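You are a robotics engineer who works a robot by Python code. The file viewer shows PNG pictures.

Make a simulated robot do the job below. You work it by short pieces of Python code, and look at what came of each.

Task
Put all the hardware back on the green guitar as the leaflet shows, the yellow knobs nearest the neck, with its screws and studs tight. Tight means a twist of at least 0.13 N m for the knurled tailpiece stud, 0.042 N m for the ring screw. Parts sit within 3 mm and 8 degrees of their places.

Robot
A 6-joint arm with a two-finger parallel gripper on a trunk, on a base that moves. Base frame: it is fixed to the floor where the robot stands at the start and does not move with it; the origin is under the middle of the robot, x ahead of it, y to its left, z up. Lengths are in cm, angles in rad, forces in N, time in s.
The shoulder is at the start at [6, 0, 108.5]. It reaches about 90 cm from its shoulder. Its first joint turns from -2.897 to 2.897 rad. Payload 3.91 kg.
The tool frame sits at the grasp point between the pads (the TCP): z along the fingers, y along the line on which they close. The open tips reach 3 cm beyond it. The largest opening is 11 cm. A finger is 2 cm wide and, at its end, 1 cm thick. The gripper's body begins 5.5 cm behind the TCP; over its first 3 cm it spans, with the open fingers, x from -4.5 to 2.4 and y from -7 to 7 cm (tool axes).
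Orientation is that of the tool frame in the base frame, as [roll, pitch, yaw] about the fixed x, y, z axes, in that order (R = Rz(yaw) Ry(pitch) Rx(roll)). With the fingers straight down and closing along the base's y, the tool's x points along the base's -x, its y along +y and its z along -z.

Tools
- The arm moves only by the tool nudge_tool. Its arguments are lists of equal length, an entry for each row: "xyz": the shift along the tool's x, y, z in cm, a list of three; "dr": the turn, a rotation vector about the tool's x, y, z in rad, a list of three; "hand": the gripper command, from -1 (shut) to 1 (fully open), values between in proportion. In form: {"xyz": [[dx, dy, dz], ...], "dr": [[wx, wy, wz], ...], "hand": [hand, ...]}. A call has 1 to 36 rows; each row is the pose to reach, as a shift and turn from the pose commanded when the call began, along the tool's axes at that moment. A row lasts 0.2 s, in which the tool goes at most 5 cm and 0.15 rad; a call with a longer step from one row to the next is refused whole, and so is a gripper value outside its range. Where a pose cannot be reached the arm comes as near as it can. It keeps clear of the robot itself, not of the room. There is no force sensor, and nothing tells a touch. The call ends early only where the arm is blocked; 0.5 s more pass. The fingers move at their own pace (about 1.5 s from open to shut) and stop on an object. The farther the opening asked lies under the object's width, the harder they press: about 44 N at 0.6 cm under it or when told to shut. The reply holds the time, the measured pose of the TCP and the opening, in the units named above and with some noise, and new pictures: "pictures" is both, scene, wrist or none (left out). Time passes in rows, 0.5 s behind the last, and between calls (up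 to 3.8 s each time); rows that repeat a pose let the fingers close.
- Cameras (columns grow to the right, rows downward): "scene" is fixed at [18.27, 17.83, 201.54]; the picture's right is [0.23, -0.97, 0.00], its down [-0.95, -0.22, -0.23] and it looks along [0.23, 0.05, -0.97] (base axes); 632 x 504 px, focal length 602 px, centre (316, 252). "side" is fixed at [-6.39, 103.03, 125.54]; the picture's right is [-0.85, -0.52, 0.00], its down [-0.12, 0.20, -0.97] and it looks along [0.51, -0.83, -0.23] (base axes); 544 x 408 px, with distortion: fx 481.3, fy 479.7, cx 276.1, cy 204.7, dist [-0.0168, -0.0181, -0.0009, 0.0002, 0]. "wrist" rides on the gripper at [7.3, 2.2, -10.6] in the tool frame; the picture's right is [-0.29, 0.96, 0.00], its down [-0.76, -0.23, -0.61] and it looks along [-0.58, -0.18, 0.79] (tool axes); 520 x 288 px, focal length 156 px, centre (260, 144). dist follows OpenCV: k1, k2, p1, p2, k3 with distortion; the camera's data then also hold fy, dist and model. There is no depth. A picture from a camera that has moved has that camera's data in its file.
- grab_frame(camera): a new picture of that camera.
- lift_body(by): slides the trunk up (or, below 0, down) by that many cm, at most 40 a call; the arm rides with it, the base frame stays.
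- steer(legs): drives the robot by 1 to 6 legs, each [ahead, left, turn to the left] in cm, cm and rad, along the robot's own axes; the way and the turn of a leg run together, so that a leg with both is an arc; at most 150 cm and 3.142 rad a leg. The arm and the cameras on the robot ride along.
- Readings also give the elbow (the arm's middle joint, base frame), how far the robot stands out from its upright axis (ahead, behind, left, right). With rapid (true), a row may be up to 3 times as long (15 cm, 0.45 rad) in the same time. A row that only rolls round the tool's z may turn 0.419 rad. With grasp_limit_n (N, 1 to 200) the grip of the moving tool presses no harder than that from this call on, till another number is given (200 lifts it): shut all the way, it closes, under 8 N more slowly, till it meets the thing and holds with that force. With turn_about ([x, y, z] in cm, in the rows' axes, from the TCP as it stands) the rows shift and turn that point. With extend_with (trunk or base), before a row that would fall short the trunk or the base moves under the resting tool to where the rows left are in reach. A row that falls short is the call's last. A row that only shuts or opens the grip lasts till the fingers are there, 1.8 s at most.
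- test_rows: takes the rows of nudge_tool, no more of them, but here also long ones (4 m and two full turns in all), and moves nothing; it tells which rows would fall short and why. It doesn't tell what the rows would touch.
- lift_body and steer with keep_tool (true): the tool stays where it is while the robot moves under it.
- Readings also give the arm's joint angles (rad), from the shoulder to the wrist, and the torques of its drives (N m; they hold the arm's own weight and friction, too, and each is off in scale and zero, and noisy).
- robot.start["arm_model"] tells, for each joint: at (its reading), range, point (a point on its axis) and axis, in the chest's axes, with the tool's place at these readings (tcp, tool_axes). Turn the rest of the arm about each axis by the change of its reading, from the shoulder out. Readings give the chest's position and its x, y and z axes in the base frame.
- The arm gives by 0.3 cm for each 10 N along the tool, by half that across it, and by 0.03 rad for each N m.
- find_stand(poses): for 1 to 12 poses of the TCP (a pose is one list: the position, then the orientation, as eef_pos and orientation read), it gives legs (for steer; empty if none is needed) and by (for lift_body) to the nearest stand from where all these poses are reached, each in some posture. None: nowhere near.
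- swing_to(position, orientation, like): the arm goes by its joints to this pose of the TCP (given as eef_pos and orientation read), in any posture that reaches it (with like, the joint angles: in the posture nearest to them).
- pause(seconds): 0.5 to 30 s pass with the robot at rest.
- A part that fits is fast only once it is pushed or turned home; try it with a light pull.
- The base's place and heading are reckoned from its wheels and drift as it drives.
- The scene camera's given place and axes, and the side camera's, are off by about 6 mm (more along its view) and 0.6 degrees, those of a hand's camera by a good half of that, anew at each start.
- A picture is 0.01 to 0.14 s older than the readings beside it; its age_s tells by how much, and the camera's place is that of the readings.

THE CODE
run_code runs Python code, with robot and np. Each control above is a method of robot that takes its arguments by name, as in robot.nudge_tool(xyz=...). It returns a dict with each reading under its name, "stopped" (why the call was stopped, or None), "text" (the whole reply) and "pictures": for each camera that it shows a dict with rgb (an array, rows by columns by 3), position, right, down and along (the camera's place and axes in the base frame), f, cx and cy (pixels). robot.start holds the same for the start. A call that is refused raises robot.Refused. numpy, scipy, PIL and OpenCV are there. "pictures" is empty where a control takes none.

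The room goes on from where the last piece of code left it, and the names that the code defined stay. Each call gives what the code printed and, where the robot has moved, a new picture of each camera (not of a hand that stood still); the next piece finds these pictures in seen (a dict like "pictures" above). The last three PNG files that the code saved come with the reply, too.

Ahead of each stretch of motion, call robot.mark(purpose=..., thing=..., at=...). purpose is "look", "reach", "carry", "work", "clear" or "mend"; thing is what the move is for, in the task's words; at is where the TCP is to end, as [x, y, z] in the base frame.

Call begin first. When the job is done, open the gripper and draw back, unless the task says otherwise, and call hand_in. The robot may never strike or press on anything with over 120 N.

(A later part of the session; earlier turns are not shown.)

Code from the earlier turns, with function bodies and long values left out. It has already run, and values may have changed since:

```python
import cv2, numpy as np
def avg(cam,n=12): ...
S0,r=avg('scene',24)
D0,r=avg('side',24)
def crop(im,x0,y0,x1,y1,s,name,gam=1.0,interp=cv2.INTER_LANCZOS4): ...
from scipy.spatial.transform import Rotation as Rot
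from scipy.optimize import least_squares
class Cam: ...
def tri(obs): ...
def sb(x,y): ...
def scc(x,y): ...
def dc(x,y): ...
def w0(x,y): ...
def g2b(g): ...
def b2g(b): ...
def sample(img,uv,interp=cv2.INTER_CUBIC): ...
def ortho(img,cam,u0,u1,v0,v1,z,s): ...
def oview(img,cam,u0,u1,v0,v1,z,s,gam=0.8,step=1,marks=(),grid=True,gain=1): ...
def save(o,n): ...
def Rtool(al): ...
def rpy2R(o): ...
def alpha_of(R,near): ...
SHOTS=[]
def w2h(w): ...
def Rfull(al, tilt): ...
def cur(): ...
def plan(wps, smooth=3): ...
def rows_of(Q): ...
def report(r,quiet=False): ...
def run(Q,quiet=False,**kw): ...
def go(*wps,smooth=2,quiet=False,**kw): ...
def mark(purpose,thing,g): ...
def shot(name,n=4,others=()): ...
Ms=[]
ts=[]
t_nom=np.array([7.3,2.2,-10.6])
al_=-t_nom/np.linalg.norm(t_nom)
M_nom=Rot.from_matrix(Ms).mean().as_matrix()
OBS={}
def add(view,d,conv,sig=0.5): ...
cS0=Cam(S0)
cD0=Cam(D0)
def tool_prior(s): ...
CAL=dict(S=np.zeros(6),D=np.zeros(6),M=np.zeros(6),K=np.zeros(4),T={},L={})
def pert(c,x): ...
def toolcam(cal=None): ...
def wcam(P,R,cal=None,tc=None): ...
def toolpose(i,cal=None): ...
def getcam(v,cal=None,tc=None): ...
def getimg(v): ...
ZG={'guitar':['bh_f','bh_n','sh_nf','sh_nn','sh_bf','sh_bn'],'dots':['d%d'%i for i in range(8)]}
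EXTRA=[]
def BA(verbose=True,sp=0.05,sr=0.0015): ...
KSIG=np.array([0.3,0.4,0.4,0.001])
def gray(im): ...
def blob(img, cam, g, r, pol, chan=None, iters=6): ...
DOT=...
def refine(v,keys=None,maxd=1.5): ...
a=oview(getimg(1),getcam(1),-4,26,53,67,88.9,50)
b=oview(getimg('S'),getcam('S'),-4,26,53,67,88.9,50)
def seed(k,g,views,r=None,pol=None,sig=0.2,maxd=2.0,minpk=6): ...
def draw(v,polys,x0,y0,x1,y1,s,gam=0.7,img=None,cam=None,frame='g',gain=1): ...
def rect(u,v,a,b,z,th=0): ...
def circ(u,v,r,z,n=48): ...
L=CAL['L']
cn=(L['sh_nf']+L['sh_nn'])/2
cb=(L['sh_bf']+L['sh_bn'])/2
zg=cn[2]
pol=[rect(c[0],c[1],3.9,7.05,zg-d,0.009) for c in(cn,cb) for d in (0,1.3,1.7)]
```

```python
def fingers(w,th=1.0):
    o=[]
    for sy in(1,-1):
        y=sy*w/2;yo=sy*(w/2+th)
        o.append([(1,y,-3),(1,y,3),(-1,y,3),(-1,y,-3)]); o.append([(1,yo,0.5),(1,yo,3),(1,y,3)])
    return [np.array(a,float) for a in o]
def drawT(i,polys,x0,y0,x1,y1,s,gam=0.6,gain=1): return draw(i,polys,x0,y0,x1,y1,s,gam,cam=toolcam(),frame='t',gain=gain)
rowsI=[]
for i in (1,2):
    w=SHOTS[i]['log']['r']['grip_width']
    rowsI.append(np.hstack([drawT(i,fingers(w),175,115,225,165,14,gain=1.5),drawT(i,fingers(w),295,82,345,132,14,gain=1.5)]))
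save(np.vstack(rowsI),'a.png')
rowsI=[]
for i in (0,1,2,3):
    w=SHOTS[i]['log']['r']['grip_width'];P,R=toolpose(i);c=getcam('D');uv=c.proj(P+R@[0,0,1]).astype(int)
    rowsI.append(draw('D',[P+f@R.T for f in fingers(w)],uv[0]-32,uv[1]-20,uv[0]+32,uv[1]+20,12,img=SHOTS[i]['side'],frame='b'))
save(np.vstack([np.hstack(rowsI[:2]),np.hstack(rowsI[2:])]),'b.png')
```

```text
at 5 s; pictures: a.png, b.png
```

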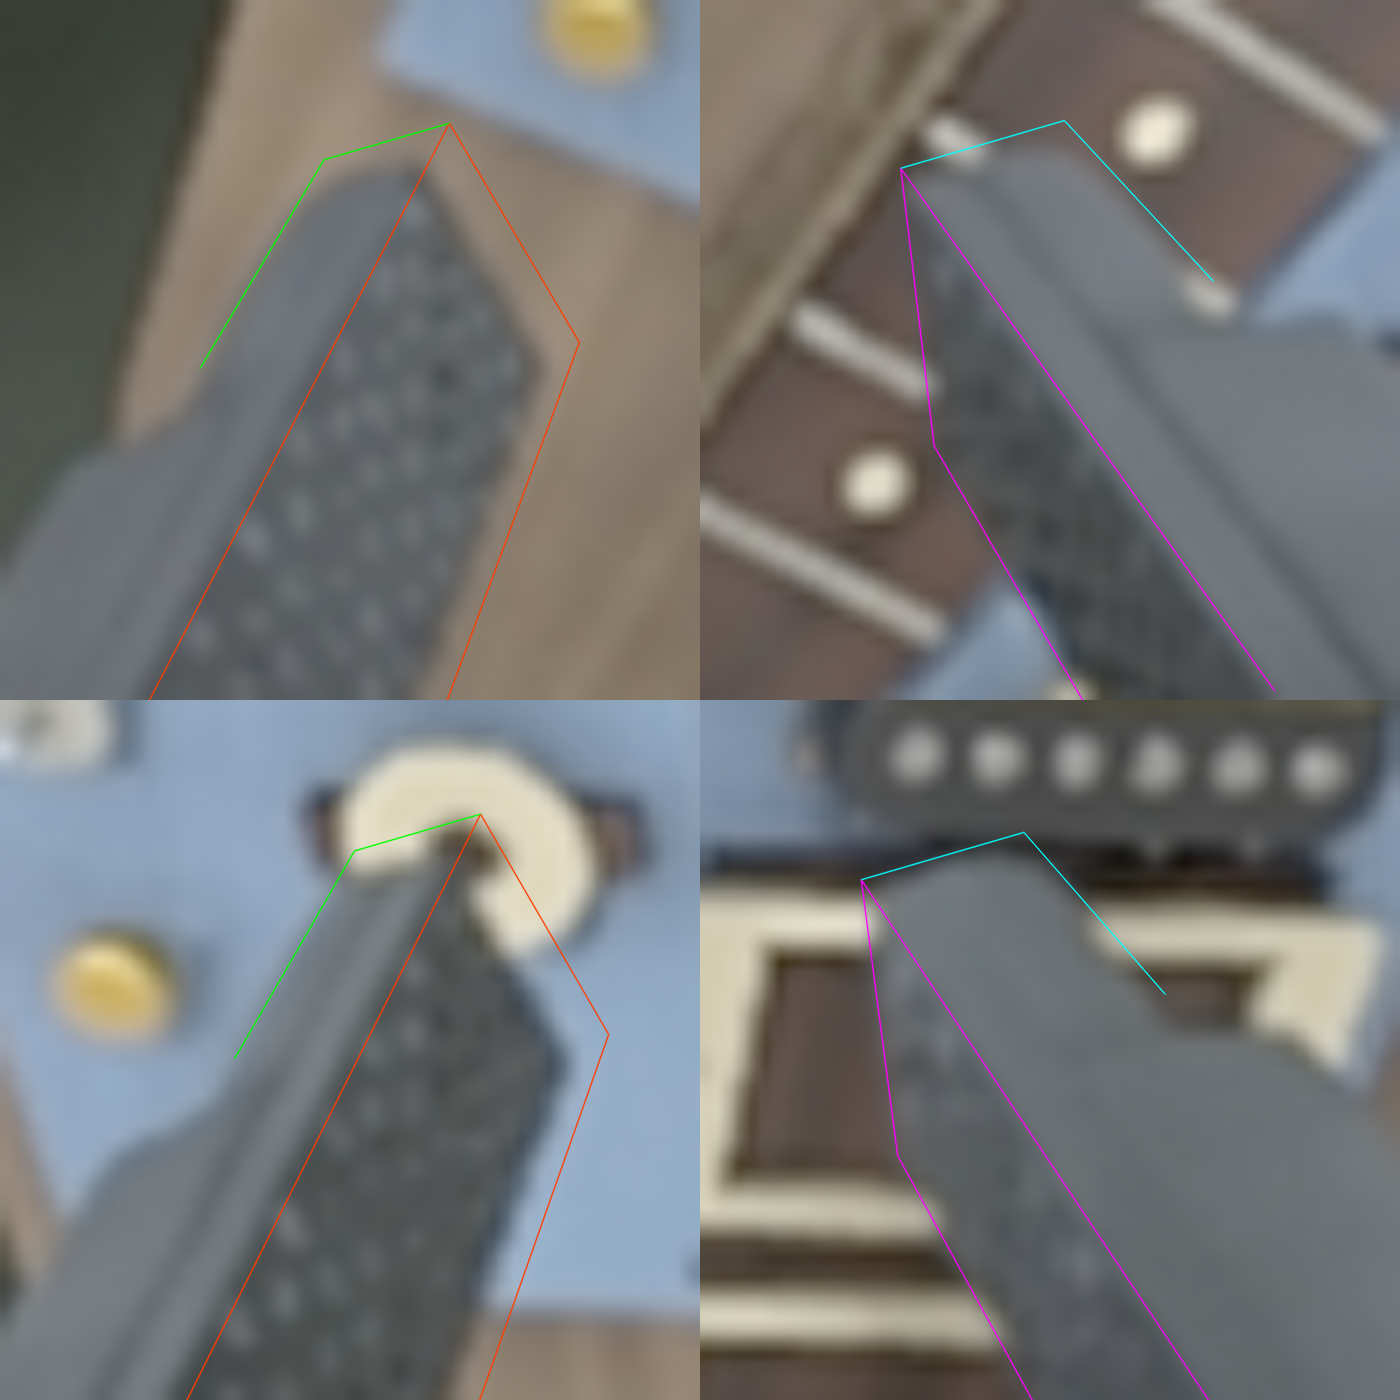

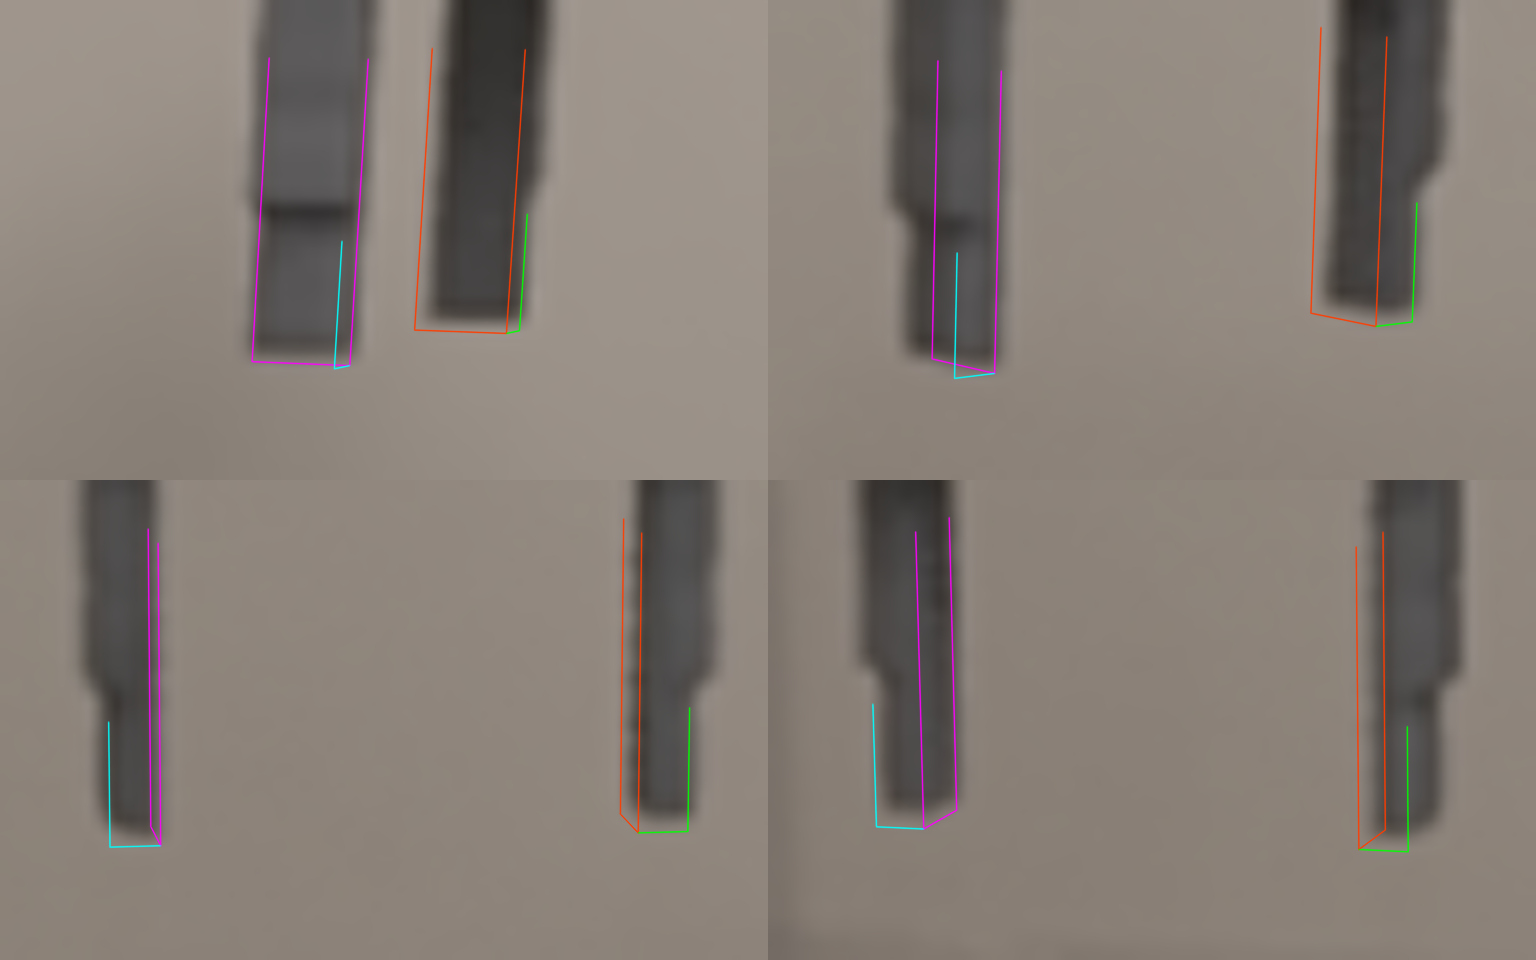

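```python
def edges(img,uv,nrm,rng=2.5,pol=None,chan=None,minstr=3,tang=0.8):
    # sub-pixel edge along the normal at each point; returns offsets, strengths
    t=np.arange(-rng-1,rng+1.01,0.125); tg=np.stack([-nrm[:,1],nrm[:,0]],1)
    prof=0
    for a in(-tang,0,tang): prof=prof+sample(img,uv[:,None]+a*tg[:,None]+nrm[:,None]*t[None,:,None])/3
    g=(prof[:,8:]-prof[:,:-8]); tt=t[4:-4]
    if pol is None: m=np.linalg.norm(g,axis=-1)/np.sqrt(3)
    else: m=pol*(g@np.array(chan if chan is not None else [.3,.5,.2],np.float32))
    ok=np.abs(tt)<=rng; off=np.full(len(uv),np.nan); st=np.zeros(len(uv))
    for i in range(len(uv)):
        mi=np.where(ok,m[i],-1e9); j=mi.argmax()
        if abs(tt[j])>=rng-1e-6 or mi[j]<minstr: continue
        a=b=j
        while a>0 and m[i,a-1]>0.6*mi[j] and m[i,a-1]<=m[i,a]+1e-6: a-=1
        while b<len(tt)-1 and m[i,b+1]>0.6*mi[j] and m[i,b+1]<=m[i,b]+1e-6: b+=1
        w=m[i,a:b+1]-0.6*mi[j]; off[i]=(w*tt[a:b+1]).sum()/w.sum(); st[i]=mi[j]
    return off,st
def seg_obs(img,cam,A,B,n,**k):
    A=np.array(A,float);B=np.array(B,float);X=A+(B-A)*np.linspace(0,1,n)[:,None]
    uv=cam.proj(X); d=uv[-1]-uv[0]; d/=np.linalg.norm(d); nr=np.tile([-d[1],d[0]],(n,1))
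    off,st=edges(img,uv,nr,**k); ok=~np.isnan(off)
    return X[ok],uv[ok]+nr[ok]*off[ok,None],nr[ok],off[ok],st[ok]
FE=[]
def finger_edges(i,rng=3.2,show=True):
    w=SHOTS[i]['log']['r']['grip_width'];tc=toolcam();out=[]
    for sy in(1,-1):
        y=sy*w/2
        for nm,A,B in[('back',(-1,y,2.2),(-1,y,-1)),('tip',(0.6,y,3),(-0.5,y,3)),('end',(1,y+sy*.2,3),(1,y+sy*.6,3))]:
            X,uv,nr,off,st=seg_obs(SHOTS[i]['img'],tc,A,B,9,rng=rng,minstr=8)
            if len(X)>=5 and np.median(np.abs(off-np.median(off)))<0.3:
                m=np.median(off); Xm=(np.array(A)+B)/2; out.append((Xm,tc.proj(Xm)+nr[0]*m,nr[0],i,sy,nm))
                if show: print(i,sy,nm,len(X),round(m,2),round(off.std(),2),end=' | ')
    if show: print()
    return out
CAL['M'][2]+=0.22
for i in range(4): FE+=finger_edges(i)
from scipy.ndimage import gaussian_filter
def side_tips(i):
    s=SHOTS[i];w=s['log']['r']['grip_width'];P,R=toolpose(i);c=getcam('D');g=gray(s['side']);out=[]
    for sy in(1,-1):
        B=np.array([(x,sy*(w/2+t),z) for x in(-1,1) for t in(0,1) for z in(-2,3)],float); uv=c.proj(P+B@R.T)
        Xc=np.array([0,sy*(w/2+.5),3.]); u0=c.proj(P+R@Xc); x0,y0=int(u0[0])-7,int(u0[1])-7
        sub=g[y0:y0+12,x0:x0+15]
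        def res(p):
            m=np.zeros((28*8,31*8),np.uint8); h=cv2.convexHull((((uv-[x0-8,y0-8])*8-.5)*16).astype(np.int32)); cv2.fillConvexPoly(m,h,255,cv2.LINE_AA,4)
            m=gaussian_filter(m/255.,p[2]*8); Y,X=np.mgrid[0:12,0:15]
            mm=cv2.remap(m.astype(np.float32),((X+.5+8-p[0])*8-.5).astype(np.float32),((Y+.5+8-p[1])*8-.5).astype(np.float32),cv2.INTER_LINEAR)
            A=np.stack([mm.ravel(),np.ones(mm.size)],1); return A@np.linalg.lstsq(A,sub.ravel(),rcond=None)[0]-sub.ravel()
        so=least_squares(res,[0.3,-0.7,0.7],diff_step=0.1,bounds=([-3,-3,.3],[3,3,2])); out.append((i,Xc,u0+so.x[:2])); print(i,sy,so.x.round(2),end=' | ')
    return out
CAL['M'][2]-=0.22
STP=sum([side_tips(i) for i in range(4)],[])
def ex_f(cal):
    tc=toolcam(cal); e=np.array([(tc.proj(X)-uv)@n for X,uv,n,*_ in FE])/0.6
    return np.sign(e)*np.sqrt(4*np.log1p(e*e/4))
def ex_s(cal):
    c=getcam('D',cal);o=[]
    for i,X,uv in STP:
        P,R=toolpose(i,cal); o.append((c.proj(P+R@X)-uv)/0.4)
    return o
EXTRA[:]=[ex_f,ex_s]
BA(); print(ex_f(CAL).round(1)); print(np.round(ex_s(CAL),1).T)
for k in ['cp0','cp5','zb0','zb5','zc0','zc5','r1n','r1f','r2n','r2f','bm1','sdtop','sh_nf','sh_nn','sh_bf','sh_bn']: print(k,CAL['L'][k].round(2),CAL['sd']['L'][k].round(2))
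```

```text
0 1 back 5 -0.2 1.54 | 0 1 tip 9 0.12 0.54 | 0 -1 back 8 1.72 0.28 | 0 -1 end 9 -0.47 0.08 | 
1 1 back 6 -0.25 0.14 | 1 -1 back 9 1.62 0.13 | 1 -1 tip 9 1.82 0.08 | 1 -1 end 9 -0.79 0.29 | 
2 1 tip 5 0.36 0.7 | 2 1 end 9 -0.32 0.12 | 2 -1 back 9 1.93 0.18 | 2 -1 tip 9 2.3 0.15 | 2 -1 end 9 -0.37 0.61 | 
3 1 tip 9 3.14 0.02 | 3 -1 end 9 2.25 0.03 | 
0 1 [ 0.75 -0.97  0.3 ] | 0 -1 [ 0.64 -0.9   0.52] | 1 1 [ 0.65 -0.94  0.54] | 1 -1 [ 0.73 -0.91  0.64] | 2 1 [-0.11 -1.15  0.49] | 2 -1 [ 0.58 -1.1   0.51] | 3 1 [ 0.41 -1.36  0.5 ] | 3 -1 [ 0.9  -1.32  0.53] | cost 42.9722132161111 609
S [-0.6171  0.2118 -0.0763  0.0136  0.0042  0.0038] +- [0.32   0.3615 0.2589 0.0031 0.003  0.0021]
D [ 0.3192 -0.347  -0.5223  0.0034  0.0037  0.0034] +- [0.3125 0.2361 0.3019 0.0023 0.0024 0.0025]
M [-0.4691  0.1563  0.5265 -0.0048 -0.0016  0.0101] +- [0.0447 0.0382 0.0639 0.0018 0.0024 0.002 ]
K [ 0.105   0.0383 -0.249   0.0001] +- [0.2737 0.2779 0.3301 0.0008]
S 47 rms 0.14 [] 
D 21 rms 0.36 [] 
0 14 rms 0.22 [] [ 0.0365 -0.0017  0.0083  0.0004 -0.0009 -0.0011]
1 31 rms 0.17 [] [-0.0499  0.0134 -0.0298  0.0003  0.0009  0.    ]
2 31 rms 0.13 [] [ 0.0316 -0.0074  0.0034 -0.0003 -0.0002  0.0007]
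3 32 rms 0.24 [] [-0.0167 -0.0035  0.0212  0.0001  0.0004 -0.    ]
[ 0.7  0.3 -0.4  0.9  0.9 -0.2 -0.1  1.3  0.1 -0.2 -0.7 -0.9  0.8 -2.7 -2.4]
[[ 0.   0.  -0.1 -0.4  1.5 -0.1  0.  -0.9]
 [-0.1 -0.1 -0.5 -0.3 -0.3 -0.2  0.   0.1]]
cp0 [ 5.53 57.22 89.4 ] [0.06 0.06 0.09]
cp5 [ 5.52 62.18 89.4 ] [0.06 0.06 0.09]
zb0 [11.87 57.84 89.38] [0.06 0.05 0.08]
zb5 [11.86 62.81 89.38] [0.06 0.06 0.08]
zc0 [10.05 57.89 89.38] [0.06 0.05 0.08]
zc5 [10.01 62.87 89.38] [0.06 0.06 0.08]
r1n [16.71 56.15 87.98] [0.06 0.06 0.1 ]
r1f [16.69 64.57 87.98] [0.07 0.06 0.1 ]
r2n [22.86 56.16 87.98] [0.07 0.06 0.1 ]
r2f [22.84 64.61 87.98] [0.08 0.07 0.1 ]
bm1 [ 2.79 55.05 86.59] [0.07 0.08 0.15]
sdtop [  0.18  60.31 100.62] [0.11 0.1  0.14]
sh_nf [-17.74  52.02  91.56] [0.08 0.09 0.09]
sh_nn [-17.71  43.58  91.56] [0.09 0.09 0.09]
sh_bf [-25.69  52.02  91.56] [0.1  0.11 0.09]
sh_bn [-25.67  43.57  91.56] [0.1  0.11 0.09]
at 5 s; pictures: none, as the robot has not moved
```

```python
ims=[]
for i in (0,1,2,3):
    P,R=toolpose(i);c=getcam('D');uv=c.proj(P+R@[2,0,-9]).astype(int)
    pol=[P+R@toolcam().C]+[P+np.array(a,float)@R.T for a in ([(x,0,-9.2) for x in(0,10)],[(4.2,0,-9.2),(4.2,0,-4)],rect(-1.05,0,6.9,10,-5.5))]
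    ims.append(draw('D',pol,uv[0]-40,uv[1]-28,uv[0]+40,uv[1]+24,10,img=SHOTS[i]['side'],frame='b'))
save(np.vstack([np.hstack(ims[:2]),np.hstack(ims[2:])]),'b.png')
```

```text
at 5 s; pictures: b.png
```

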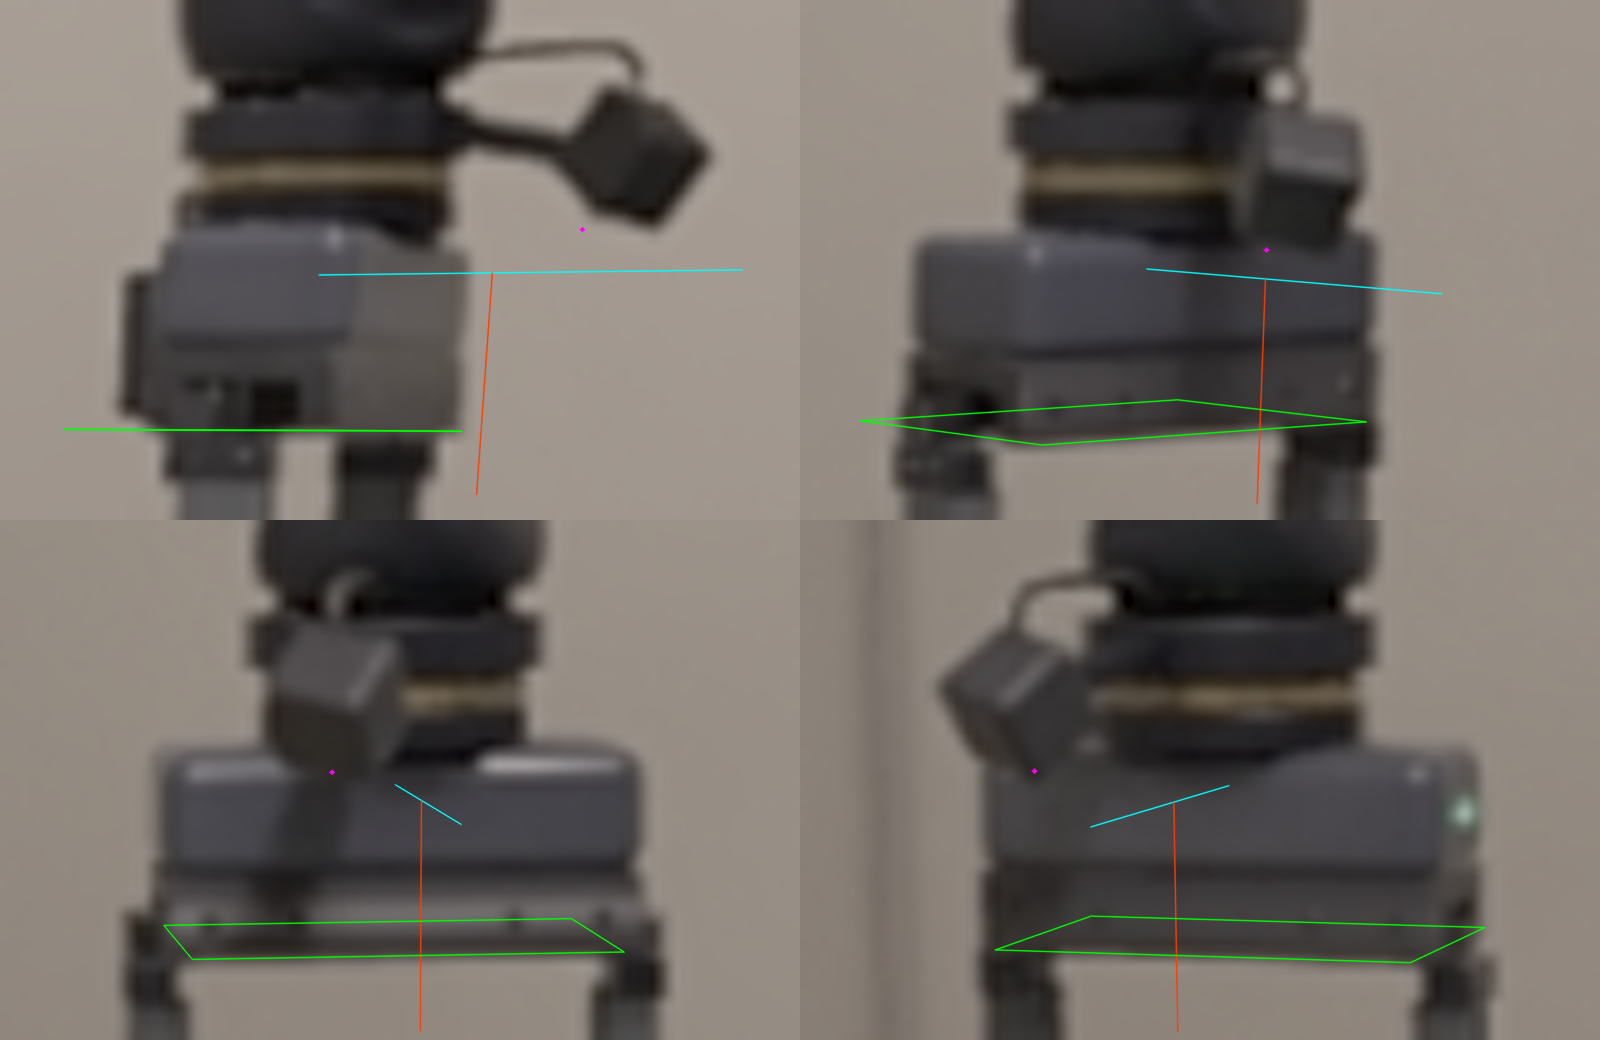

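```python
def gripmask(w,held=()):
    m=np.zeros((288,520),np.uint8); tc=toolcam()
    cv2.fillPoly(m,[np.array([(108,236),(138,190),(378,138),(400,150),(416,182),(520,285),(520,288),(70,288)],np.int32)],1)
    for sy in(1,-1):
        for B in([(x,sy*(w/2+t),z) for x in(-1,1) for t in(0,1) for z in(-5,3)],[(x,sy*(w/2+t),z) for x in(-1.1,1.1) for t in(0,1.7) for z in(-5,0.4)]):
            cv2.fillConvexPoly(m,cv2.convexHull(tc.proj(np.array(B,float)).astype(np.int32)),1)
    for B in held: cv2.fillConvexPoly(m,cv2.convexHull(tc.proj(np.array(B,float)).astype(np.int32)),1)
    return m
def box(x0,x1,y0,y1,z0,z1): return [(x,y,z) for x in(x0,x1) for y in(y0,y1) for z in(z0,z1)]
GONE=set(); SIG={}
def auto(i,held=(),skip=(),maxd=3.0,show=False):
    c=getcam(i); img=getimg(i); m=gripmask(SHOTS[i]['log']['r']['grip_width'],held); dt=cv2.distanceTransform(1-m,cv2.DIST_L2,3); got={}
    for k in [k for k in OBS if k[0]==i and k[1] in DOT]: del OBS[k]
    for k,(r,pol) in DOT.items():
        if k in GONE or k in skip or k not in CAL['L']: continue
        X=g2b(CAL['L'][k]); dep=(X-c.C)@c.R[:,2]; dist=np.linalg.norm(X-c.C)
        if dep<3 or (c.C[2]-X[2])/dist<0.42 or dist>45: continue
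        uv=c.proj(X); rp=2*r*c.f/dep+3
        if not(rp<uv[0]<520-rp and rp<uv[1]<288-rp) or dt[int(uv[1]),int(uv[0])]<rp: continue
        g,pk=blob(img,c,CAL['L'][k],r,pol)
        if g is None or pk<8: continue
        u2=c.proj(g2b(g))
        if np.linalg.norm(u2-uv)<maxd: got[k]=(u2,u2-uv)
    for k,(u2,d) in got.items(): OBS[(i,k)]=(u2,SIG.get(k,0.35 if k.startswith('cp') else 0.22))
    print('shot',i,{k:tuple(np.round(d,1).tolist()) for k,(u,d) in got.items()} if show else list(got))
def posecmp(ii):
    for i in ii:
        s=SHOTS[i];P,R=toolpose(i);l=s['log'];r=l['r'];c=s['cam'];R2=c.R@M_nom.T;P2=c.C-R2@t_nom
        f=lambda P_,R_:np.r_[b2g(P_-l['P']),1000*b2g(Rot.from_matrix(R_@l['R'].T).as_rotvec())].round(2)
        print(i,s['name'],'BA-cmd',f(P,R),'eef',f(r['eef_pos'],rpy2R(r['orientation'])),'cam',f(P2,R2))
mark('reach','chrome pickup',(5.53,59.7,91.45))
go(dict(p=(5.55,59.7,103),w=8.6),dict(z=96.5,step=3)); s=shot('a4',6,('side',))
auto(4,show=True)
crop(s['img'],100,0,420,200,4,'a.png',0.7)
```

```text
t6.8 g [ 5.56 59.68 96.6 ] err [ 0.01 -0.02  0.1 ] rot [-4. -1. -3.] al 180.0 w 8.61 tq [0.73, -19.15, -0.43, -5.59, 0.09, -0.07, 0.02] ch 108.48 
shot 4 {'d1': (1.6, -0.0), 'd2': (1.3, -0.3), 'd3': (0.9, -0.4), 'cp0': (0.3, -1.1), 'zb0': (0.8, -0.5), 'zc0': (0.3, -0.4), 'cp1': (0.4, -0.4), 'zb1': (0.7, -0.3), 'zc1': (0.2, -0.4), 'cp2': (0.4, -0.5), 'zb2': (0.6, -0.3), 'zc2': (0.3, -0.3), 'cp3': (0.2, -0.4), 'zb3': (0.5, -0.3), 'zc3': (0.3, -0.4), 'cp4': (0.6, -0.4), 'zb4': (0.7, -0.3), 'zc4': (0.3, -0.4), 'cp5': (0.4, -0.3), 'zb5': (0.6, -0.4), 'zc5': (0.3, -0.2)}
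at 7 s; pictures: scene, wrist, side, a.png
```

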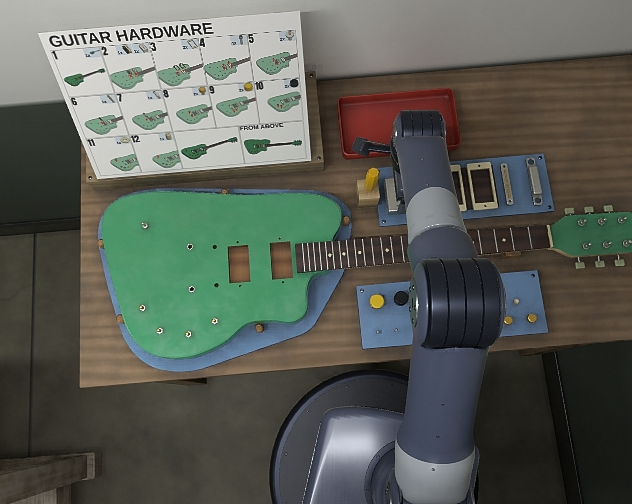

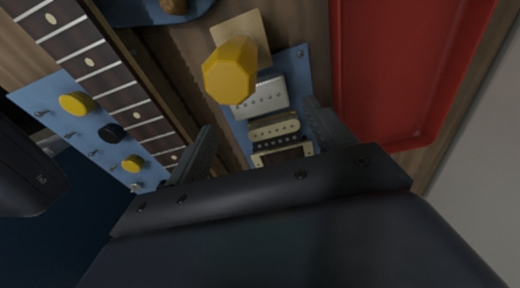

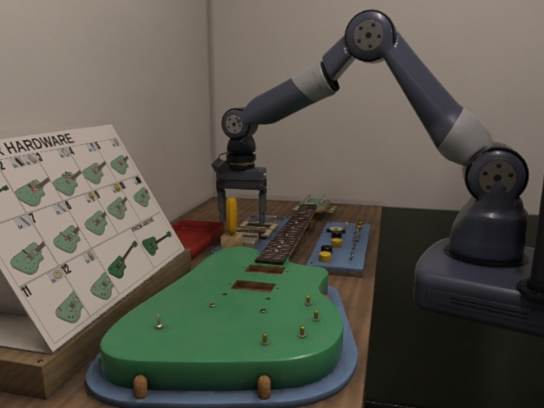

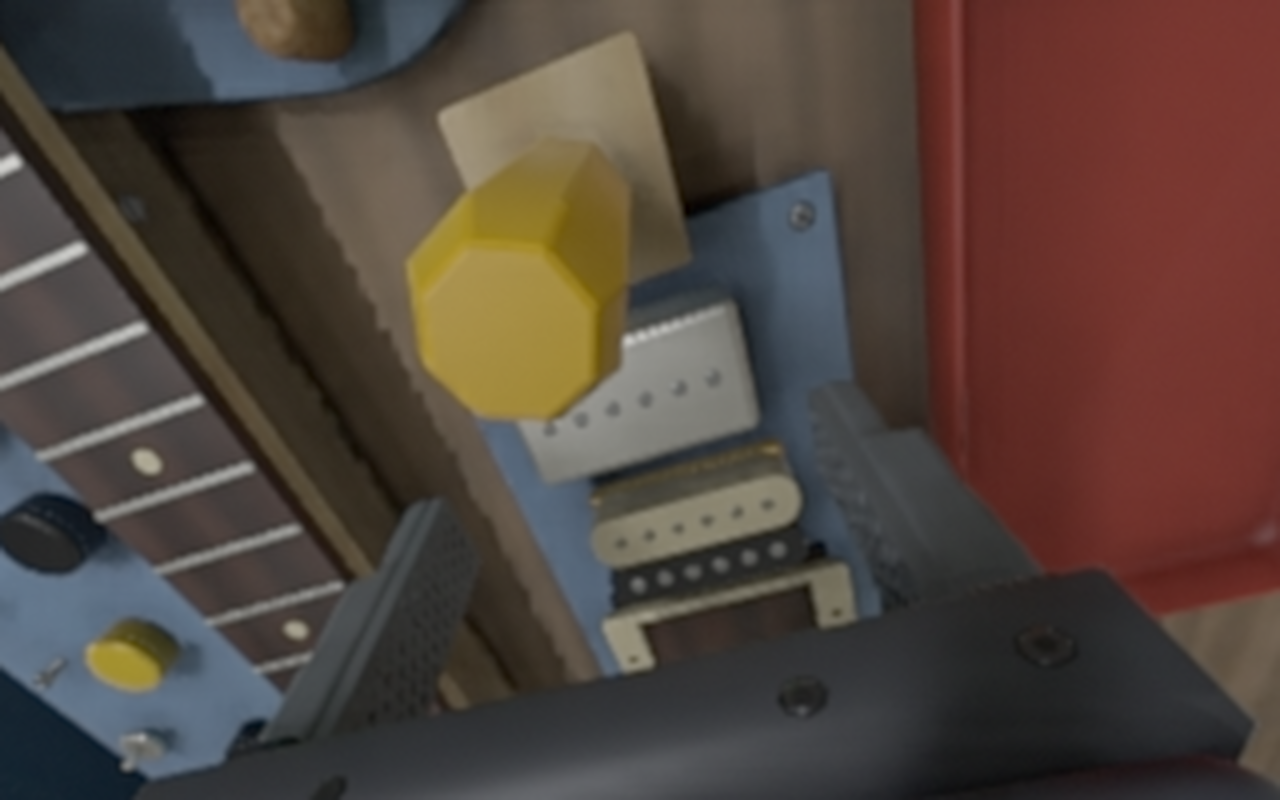

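```python
OBS.pop((4,'cp0'),None);OBS.pop((4,'cp1'),None)
OBS[(4,'bm2')]=(np.array([100+802/4,215/4]),0.5)
FE=[f for f in FE if f[3]!=3]+finger_edges(4,rng=2)
BA(); posecmp(range(5)); print(ex_f(CAL).round(1))
for k in ['cp0','cp5','zb0','zb5','zc0','zc5','r1n','r1f','bm1','bm2','sdtop','sh_nf','sh_nn','sh_bf','sh_bn']: print(k,CAL['L'][k].round(2),CAL['sd']['L'][k].round(2))
a=oview(getimg(4),getcam(4),2,16,55,65,CAL['L']['cp0'][2]-0.03,70)
b=oview(getimg(4),getcam(4),-2,2.5,58,62.5,CAL['L']['sdtop'][2],700/4.5,step=.5)
save(np.hstack([a,b[:700]]),'a.png')
```

```text
4 -1 end 9 -0.54 0.21 | 
cost 41.0272271870181 654
S [-0.663   0.2535 -0.036   0.0134  0.004   0.0037] +- [0.3124 0.36   0.2472 0.0031 0.0029 0.0019]
D [ 0.2621 -0.2298 -0.5559  0.003   0.0037  0.0034] +- [0.2969 0.2141 0.2986 0.0022 0.0024 0.0024]
M [-0.4571  0.1551  0.5369 -0.0045 -0.0018  0.0106] +- [0.0439 0.0371 0.062  0.0016 0.0022 0.0018]
K [ 0.1019 -0.0019 -0.2275  0.    ] +- [0.2682 0.2679 0.3157 0.0008]
S 47 rms 0.14 [] 
D 21 rms 0.37 [] 
0 14 rms 0.23 [] [ 0.0302 -0.0025  0.0088  0.0004 -0.0008 -0.001 ]
1 31 rms 0.19 [] [-0.0492  0.0153 -0.0354  0.0003  0.0009  0.0001]
2 31 rms 0.14 [] [ 0.0446 -0.0018 -0.0064 -0.0003 -0.0004  0.0008]
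3 32 rms 0.25 [] [0.0041 0.0012 0.0069 0.0001 0.     0.0002]
4 20 rms 0.12 [] [-0.0276 -0.0124  0.0292 -0.0001  0.0005 -0.0005]
0 start BA-cmd [-0.    0.03  0.01  0.06  0.02 -0.38] eef [ 0.05  0.04 -0.02 -1.44 -1.21  0.59] cam [-0.08 -0.03  0.01 -0.24  1.09  0.61]
1 a1 BA-cmd [-0.07  0.1   0.05 -3.94  1.03 -0.32] eef [-0.13  0.08  0.1  -2.57  1.66  0.19] cam [ 0.05  0.2   0.08 -3.85 -0.64 -1.08]
2 a2 BA-cmd [ 0.03 -0.02 -0.01 -4.61 -3.58 -1.76] eef [-0.04 -0.12  0.04 -4.92 -2.84 -4.02] cam [ 0.07 -0.01 -0.05 -4.82 -3.55 -1.13]
3 a3 BA-cmd [ 0.15  0.12  0.01 -1.53 -0.02 -3.6 ] eef [ 0.15  0.07  0.01 -1.59 -1.   -2.96] cam [ 0.16  0.17 -0.   -1.47  0.82 -4.59]
4 a4 BA-cmd [ 0.12 -0.01  0.05 -4.46 -0.07 -3.96] eef [ 0.01 -0.02  0.1  -3.59 -0.99 -2.96] cam [ 0.21  0.06 -0.07 -4.28  0.69 -4.06]
[ 0.7  0.1 -0.6  0.7  0.9 -0.5 -0.1  1.1 -0.   0.1 -0.9 -0.9  0.5  0.6]
cp0 [ 5.52 57.24 89.35] [0.05 0.05 0.08]
cp5 [ 5.52 62.2  89.35] [0.05 0.05 0.08]
zb0 [11.88 57.88 89.33] [0.05 0.04 0.07]
zb5 [11.86 62.84 89.33] [0.05 0.05 0.07]
zc0 [10.04 57.9  89.33] [0.05 0.04 0.07]
zc5 [10.02 62.88 89.33] [0.05 0.05 0.07]
r1n [16.72 56.17 87.93] [0.06 0.05 0.09]
r1f [16.7  64.6  87.93] [0.06 0.05 0.09]
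bm1 [ 2.78 55.06 86.53] [0.06 0.07 0.15]
bm2 [ 2.76 65.61 86.61] [0.06 0.07 0.11]
sdtop [  0.17  60.32 100.59] [0.11 0.1  0.13]
sh_nf [-17.76  52.04  91.52] [0.07 0.08 0.08]
sh_nn [-17.73  43.58  91.52] [0.08 0.08 0.08]
sh_bf [-25.72  52.03  91.51] [0.09 0.1  0.08]
sh_bn [-25.71  43.58  91.52] [0.09 0.09 0.08]
at 7 s; pictures: a.png
```

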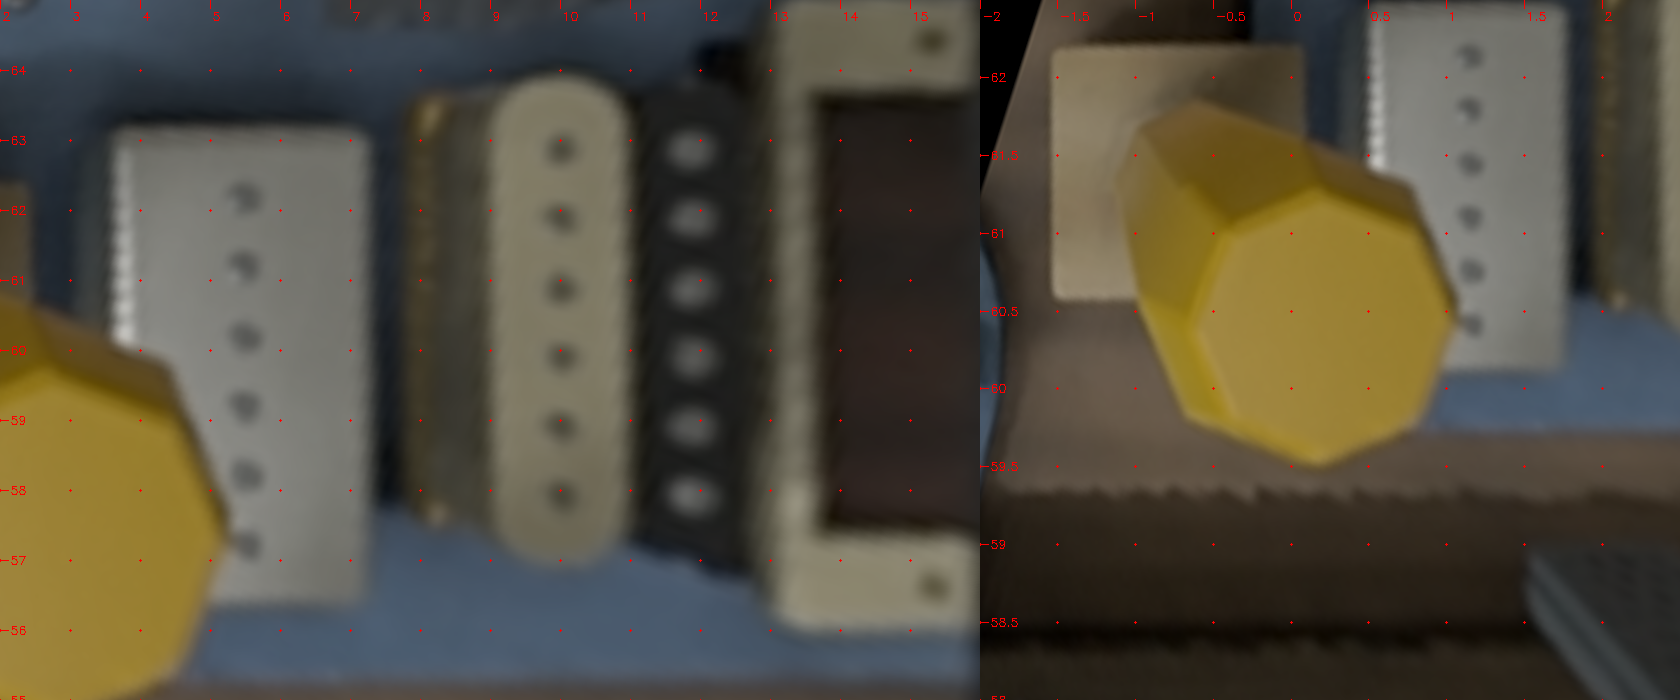

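```python
go(dict(p=(5.37,59.76,91.35),al=180.2,w=8.2,step=2.0))
r=go(dict(w=6.0),smooth=1)
s=shot('g1',4,('side',))
crop(s['img'],100,0,420,200,4,'a.png',0.7)
```

```text
t8.1 g [ 5.41 59.78 91.48] err [0.04 0.02 0.13] rot [ 2. -3. -0.] al 180.2 w 8.19 tq [0.87, -20.12, -0.34, -5.24, 0.09, 0.01, 0.03] ch 108.48 
t8.9 g [ 5.42 59.8  91.49] err [0.05 0.04 0.14] rot [ 1. -5. -0.] al 180.2 w 6.91 tq [0.69, -20.01, -0.38, -5.51, 0.15, 0.04, 0.02] ch 108.48
at 9 s; pictures: scene, wrist, side, a.png
```

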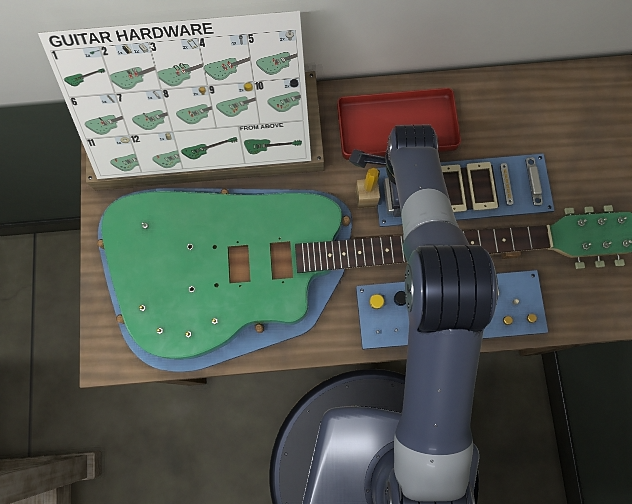

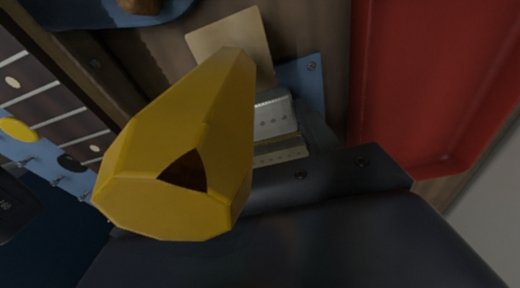

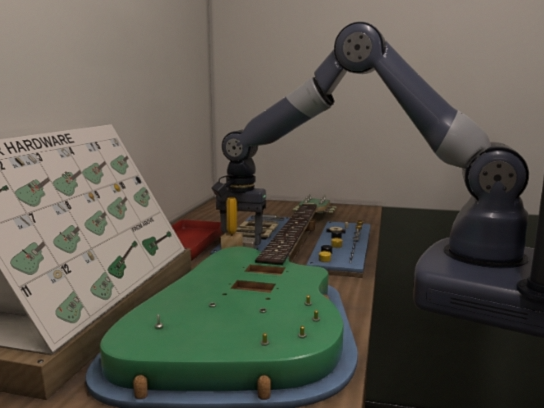

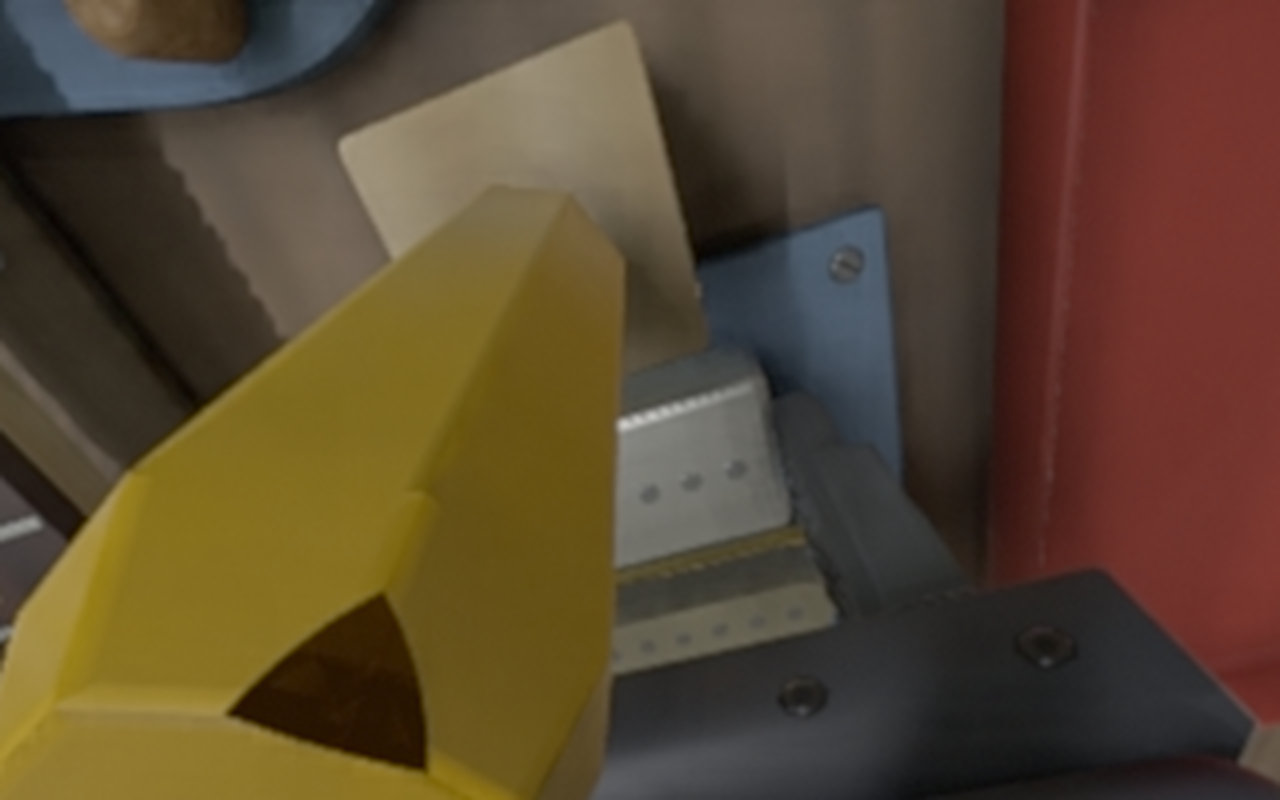

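```python
GONE|={'cp%d'%i for i in range(6)}
mark('carry','chrome pickup',(-17.75,47.8,95.1))
go(dict(z=96.5,step=2.5),dict(p=(5.6,57,100)),dict(p=(3.5,50,101.5)),dict(p=(-15.5,47.8,103)))
s=shot('c1',6,('side','scene'))
HELD=[box(-2,2,-3.5,3.5,2,5)]
auto(len(SHOTS)-1,HELD,show=True)
crop(s['img'],100,0,420,200,4,'a.png',0.7)
```

```text
t11.8 g [-15.52  47.82 103.1 ] err [-0.02  0.02  0.1 ] rot [ 1. -4. -2.] al 180.2 w 6.91 tq [1.04, -15.22, -0.45, -6.56, 0.16, 0.1, -0.03] ch 108.38 
shot 6 {'sh_nf': (-0.2, -1.0), 'sh_nn': (0.1, -0.8), 'sh_bn': (-0.2, -0.9)}
at 12 s; pictures: scene, wrist, side, a.png
```

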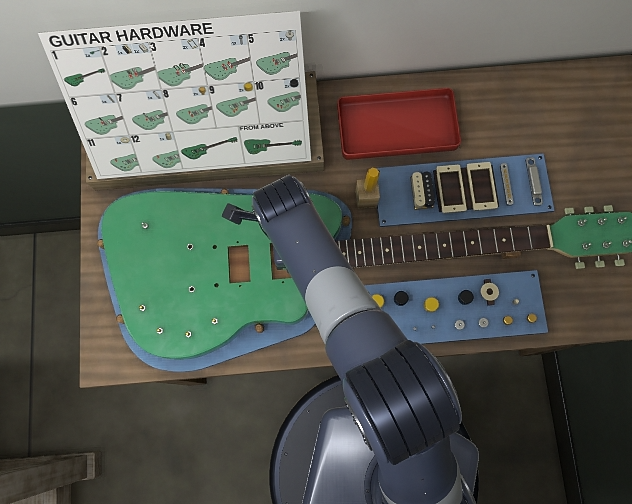

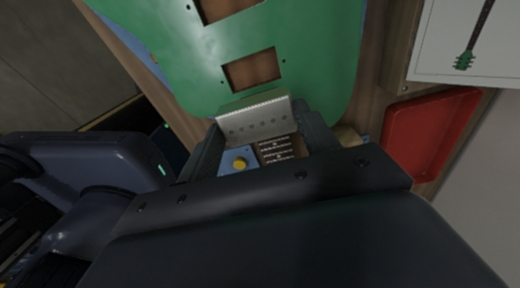

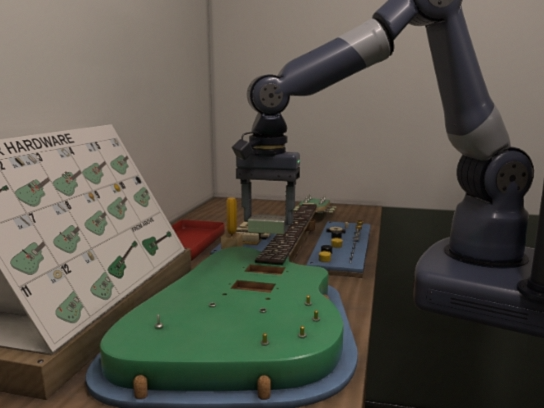

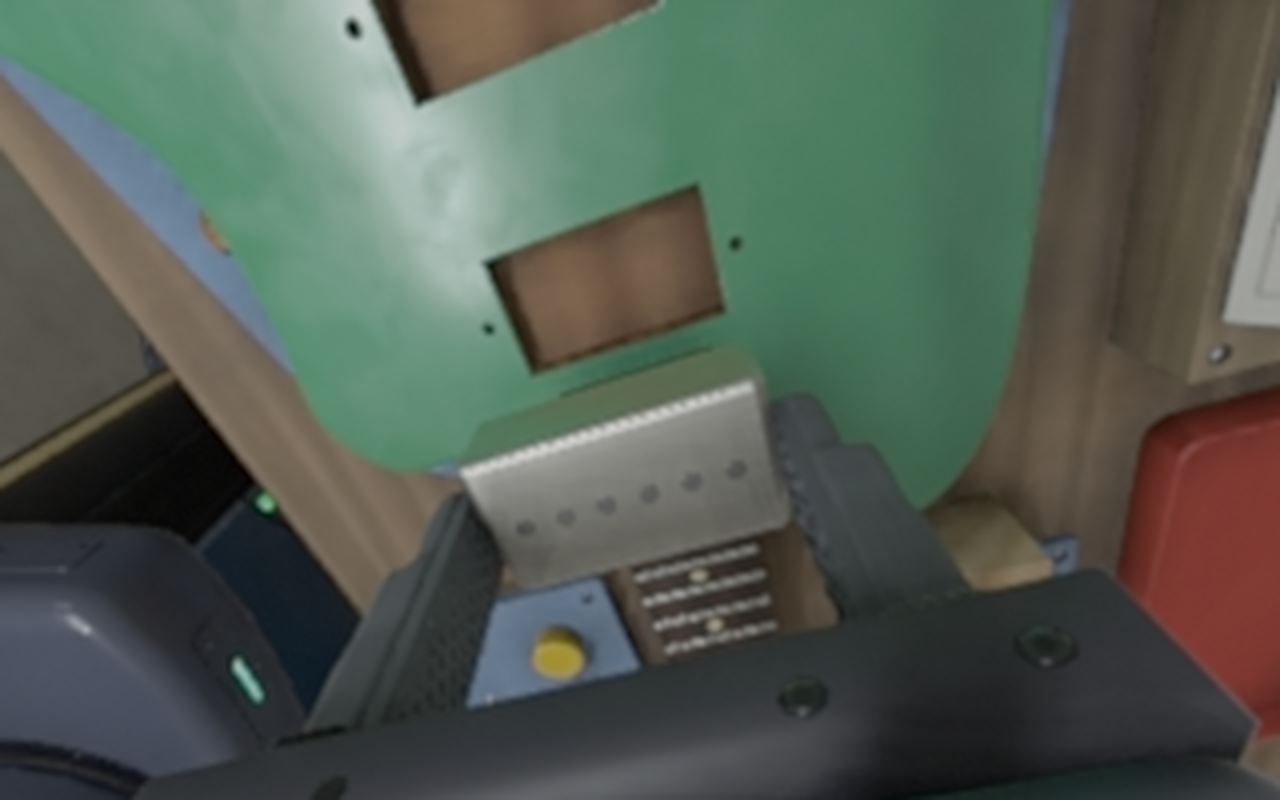

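```python
def handcam(): return wcam(np.zeros(3),Rtool(180.))   # pseudo frame: u=-x_tool, v=+y_tool, z=-z_tool
def fit_rect(img,cam,g,a,b,th=0,sides='LRBT',rng=2.0,fit='uvabt',frac=0.75,n=12,verbose=True,**k):
    p=np.array([g[0],g[1],a,b,th,g[2]],float); free=['uvabtz'.index(c) for c in fit]
    def pts(p,sd):
        R=np.array(rect(p[0],p[1],p[2],p[3],p[5],p[4])); A,B={'B':(R[0],R[1]),'R':(R[1],R[2]),'T':(R[2],R[3]),'L':(R[3],R[0])}[sd]
        m=(A+B)/2; return g2b(m+(A-m)*frac),g2b(m+(B-m)*frac)
    for it in range(3):
        ob={sd:seg_obs(img,cam,*pts(p,sd),n,rng=rng if it==0 else 1.5,**k) for sd in sides}
        def res(x):
            q=p.copy();q[free]=x;o=[]
            for sd,(X,uv,nr,_,_) in ob.items():
                A,B=[cam.proj(a) for a in pts(q,sd)];d=(B-A)/np.linalg.norm(B-A); o.append((uv-A)@[-d[1],d[0]])
            return np.concatenate(o)
        so=least_squares(res,p[free],loss='soft_l1',f_scale=0.2);p[free]=so.x
    if verbose: print('rect u %.3f v %.3f a %.3f b %.3f th %.2f deg z %.2f'%(p[0],p[1],p[2],p[3],np.degrees(p[4]),p[5]),'rms %.2f'%so.fun.std(),{s:len(o[0]) for s,o in ob.items()})
    return p
auto(5,skip=['zb%d'%i for i in range(6)]+['d%d'%i for i in range(8)]+['r1n','r1f','r2n','r2f'],held=[box(-2,2,-12,0.3,-6,5)],show=True)
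OBS[(5,'bm2')]=(np.array([100+846/4,264/4]),0.4)
OBS[(6,'m1')]=(np.array([100+587/4,599/4]),0.5);OBS[(6,'y1')]=(np.array([100+557/4,653/4]),0.7)
FE+=finger_edges(6,rng=2)
BA(); posecmp([4,5,6])
hc=handcam();img=getimg(6)
pp=np.array([blob(img,hc,(0,-2.48+0.992*i,-2.1),0.2,-1)[0] for i in range(6)]);print(pp)
L=CAL['L'];cn=(L['sh_nf']+L['sh_nn'])/2;cb=(L['sh_bf']+L['sh_bn'])/2;zg=cn[2];print(cn,cb,L['sh_nf']-L['sh_nn'])
for v in(6,'S'): fit_rect(getimg(v),getcam(v),cn,3.9,7.0)
fit_rect(getimg('S'),getcam('S'),cb,3.9,7.0)
a=oview(img,hc,-4,4,-5,5,-2.15,90); b=oview(img,getcam(6),cn[0]-4,cn[0]+4,cn[1]-5,cn[1]+5,zg,90)
save(np.hstack([a,b]),'a.png')
P,R=toolpose(6);uv=getcam('D').proj(P+R@[0,0,3]).astype(int)
save(draw('D',[P+np.array(rect(0,0,3.8,6.9,z))@R.T for z in(2.15,4.85)],uv[0]-40,uv[1]-25,uv[0]+40,uv[1]+25,14,img=SHOTS[6]['side'],frame='b'),'b.png')
```

```text
shot 5 {}
6 1 back 7 -0.03 0.73 | 6 -1 back 9 0.68 0.14 | 6 -1 end 6 -0.49 0.01 | 
cost 44.6152565330029 681
S [-0.6963  0.2966  0.041   0.0132  0.0039  0.0035] +- [0.3022 0.3532 0.2053 0.003  0.0028 0.0016]
D [ 0.2403 -0.1091 -0.6473  0.0024  0.0032  0.0031] +- [0.2677 0.1831 0.2865 0.0021 0.0023 0.002 ]
M [-0.4535  0.1623  0.5438 -0.0045 -0.0019  0.0108] +- [0.0413 0.034  0.0606 0.0015 0.0022 0.0017]
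K [ 0.0636 -0.016  -0.2568 -0.    ] +- [0.2651 0.2576 0.3091 0.0007]
S 47 rms 0.14 [] 
D 21 rms 0.39 [] 
1 31 rms 0.19 [] [-0.0566  0.0162 -0.0393  0.0003  0.0009  0.0002]
2 31 rms 0.14 [] [ 0.0452  0.0071 -0.011  -0.0002 -0.0004  0.0008]
3 32 rms 0.24 [] [ 0.0108  0.0131  0.0007  0.0002 -0.0002  0.0001]
4 20 rms 0.12 [] [-0.0178  0.0025  0.0194  0.      0.0004 -0.0005]
6 5 rms 0.61 [] [ 0.0074 -0.0331  0.0284 -0.0005 -0.     -0.0002]
5 1 rms 0.04 [] [-0.0072 -0.0011 -0.002  -0.      0.      0.    ]
4 a4 BA-cmd [ 0.1   0.01  0.04 -4.33  0.02 -3.99] eef [ 0.01 -0.02  0.1  -3.59 -0.99 -2.96] cam [ 0.21  0.06 -0.07 -4.28  0.69 -4.06]
5 g1 BA-cmd [ 0.08  0.07  0.05  0.66 -4.1  -1.48] eef [ 0.05  0.04  0.14  0.61 -5.   -0.44] cam [ 0.11  0.11 -0.03  0.79 -3.21 -2.55]
6 c1 BA-cmd [ 0.06  0.05  0.1   1.23 -4.09 -2.38] eef [-0.02  0.02  0.1   0.6  -4.   -2.45] cam [ 0.07  0.08  0.05  2.12 -3.14 -1.9 ]
[[ 0.0212 -2.5177 -2.1   ]
 [ 0.0144 -1.4978 -2.1   ]
 [-0.0019 -0.4992 -2.1   ]
 [-0.0016  0.5084 -2.1   ]
 [-0.0138  1.5044 -2.1   ]
 [-0.0149  2.508  -2.1   ]]
[-17.7924  47.835   91.4669] [-25.7559  47.8236  91.4667] [-0.0354  8.446  -0.0007]
rect u -17.817 v 47.852 a 3.856 b 6.980 th 0.09 deg z 91.47 rms 0.13 {'L': 12, 'R': 12, 'B': 12, 'T': 12}
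rect u -17.772 v 47.823 a 3.947 b 7.050 th 0.35 deg z 91.47 rms 0.15 {'L': 12, 'R': 12, 'B': 12, 'T': 12}
rect u -25.745 v 47.793 a 3.934 b 7.095 th -0.04 deg z 91.47 rms 0.15 {'L': 12, 'R': 12, 'B': 12, 'T': 12}
at 12 s; pictures: a.png, b.png
```

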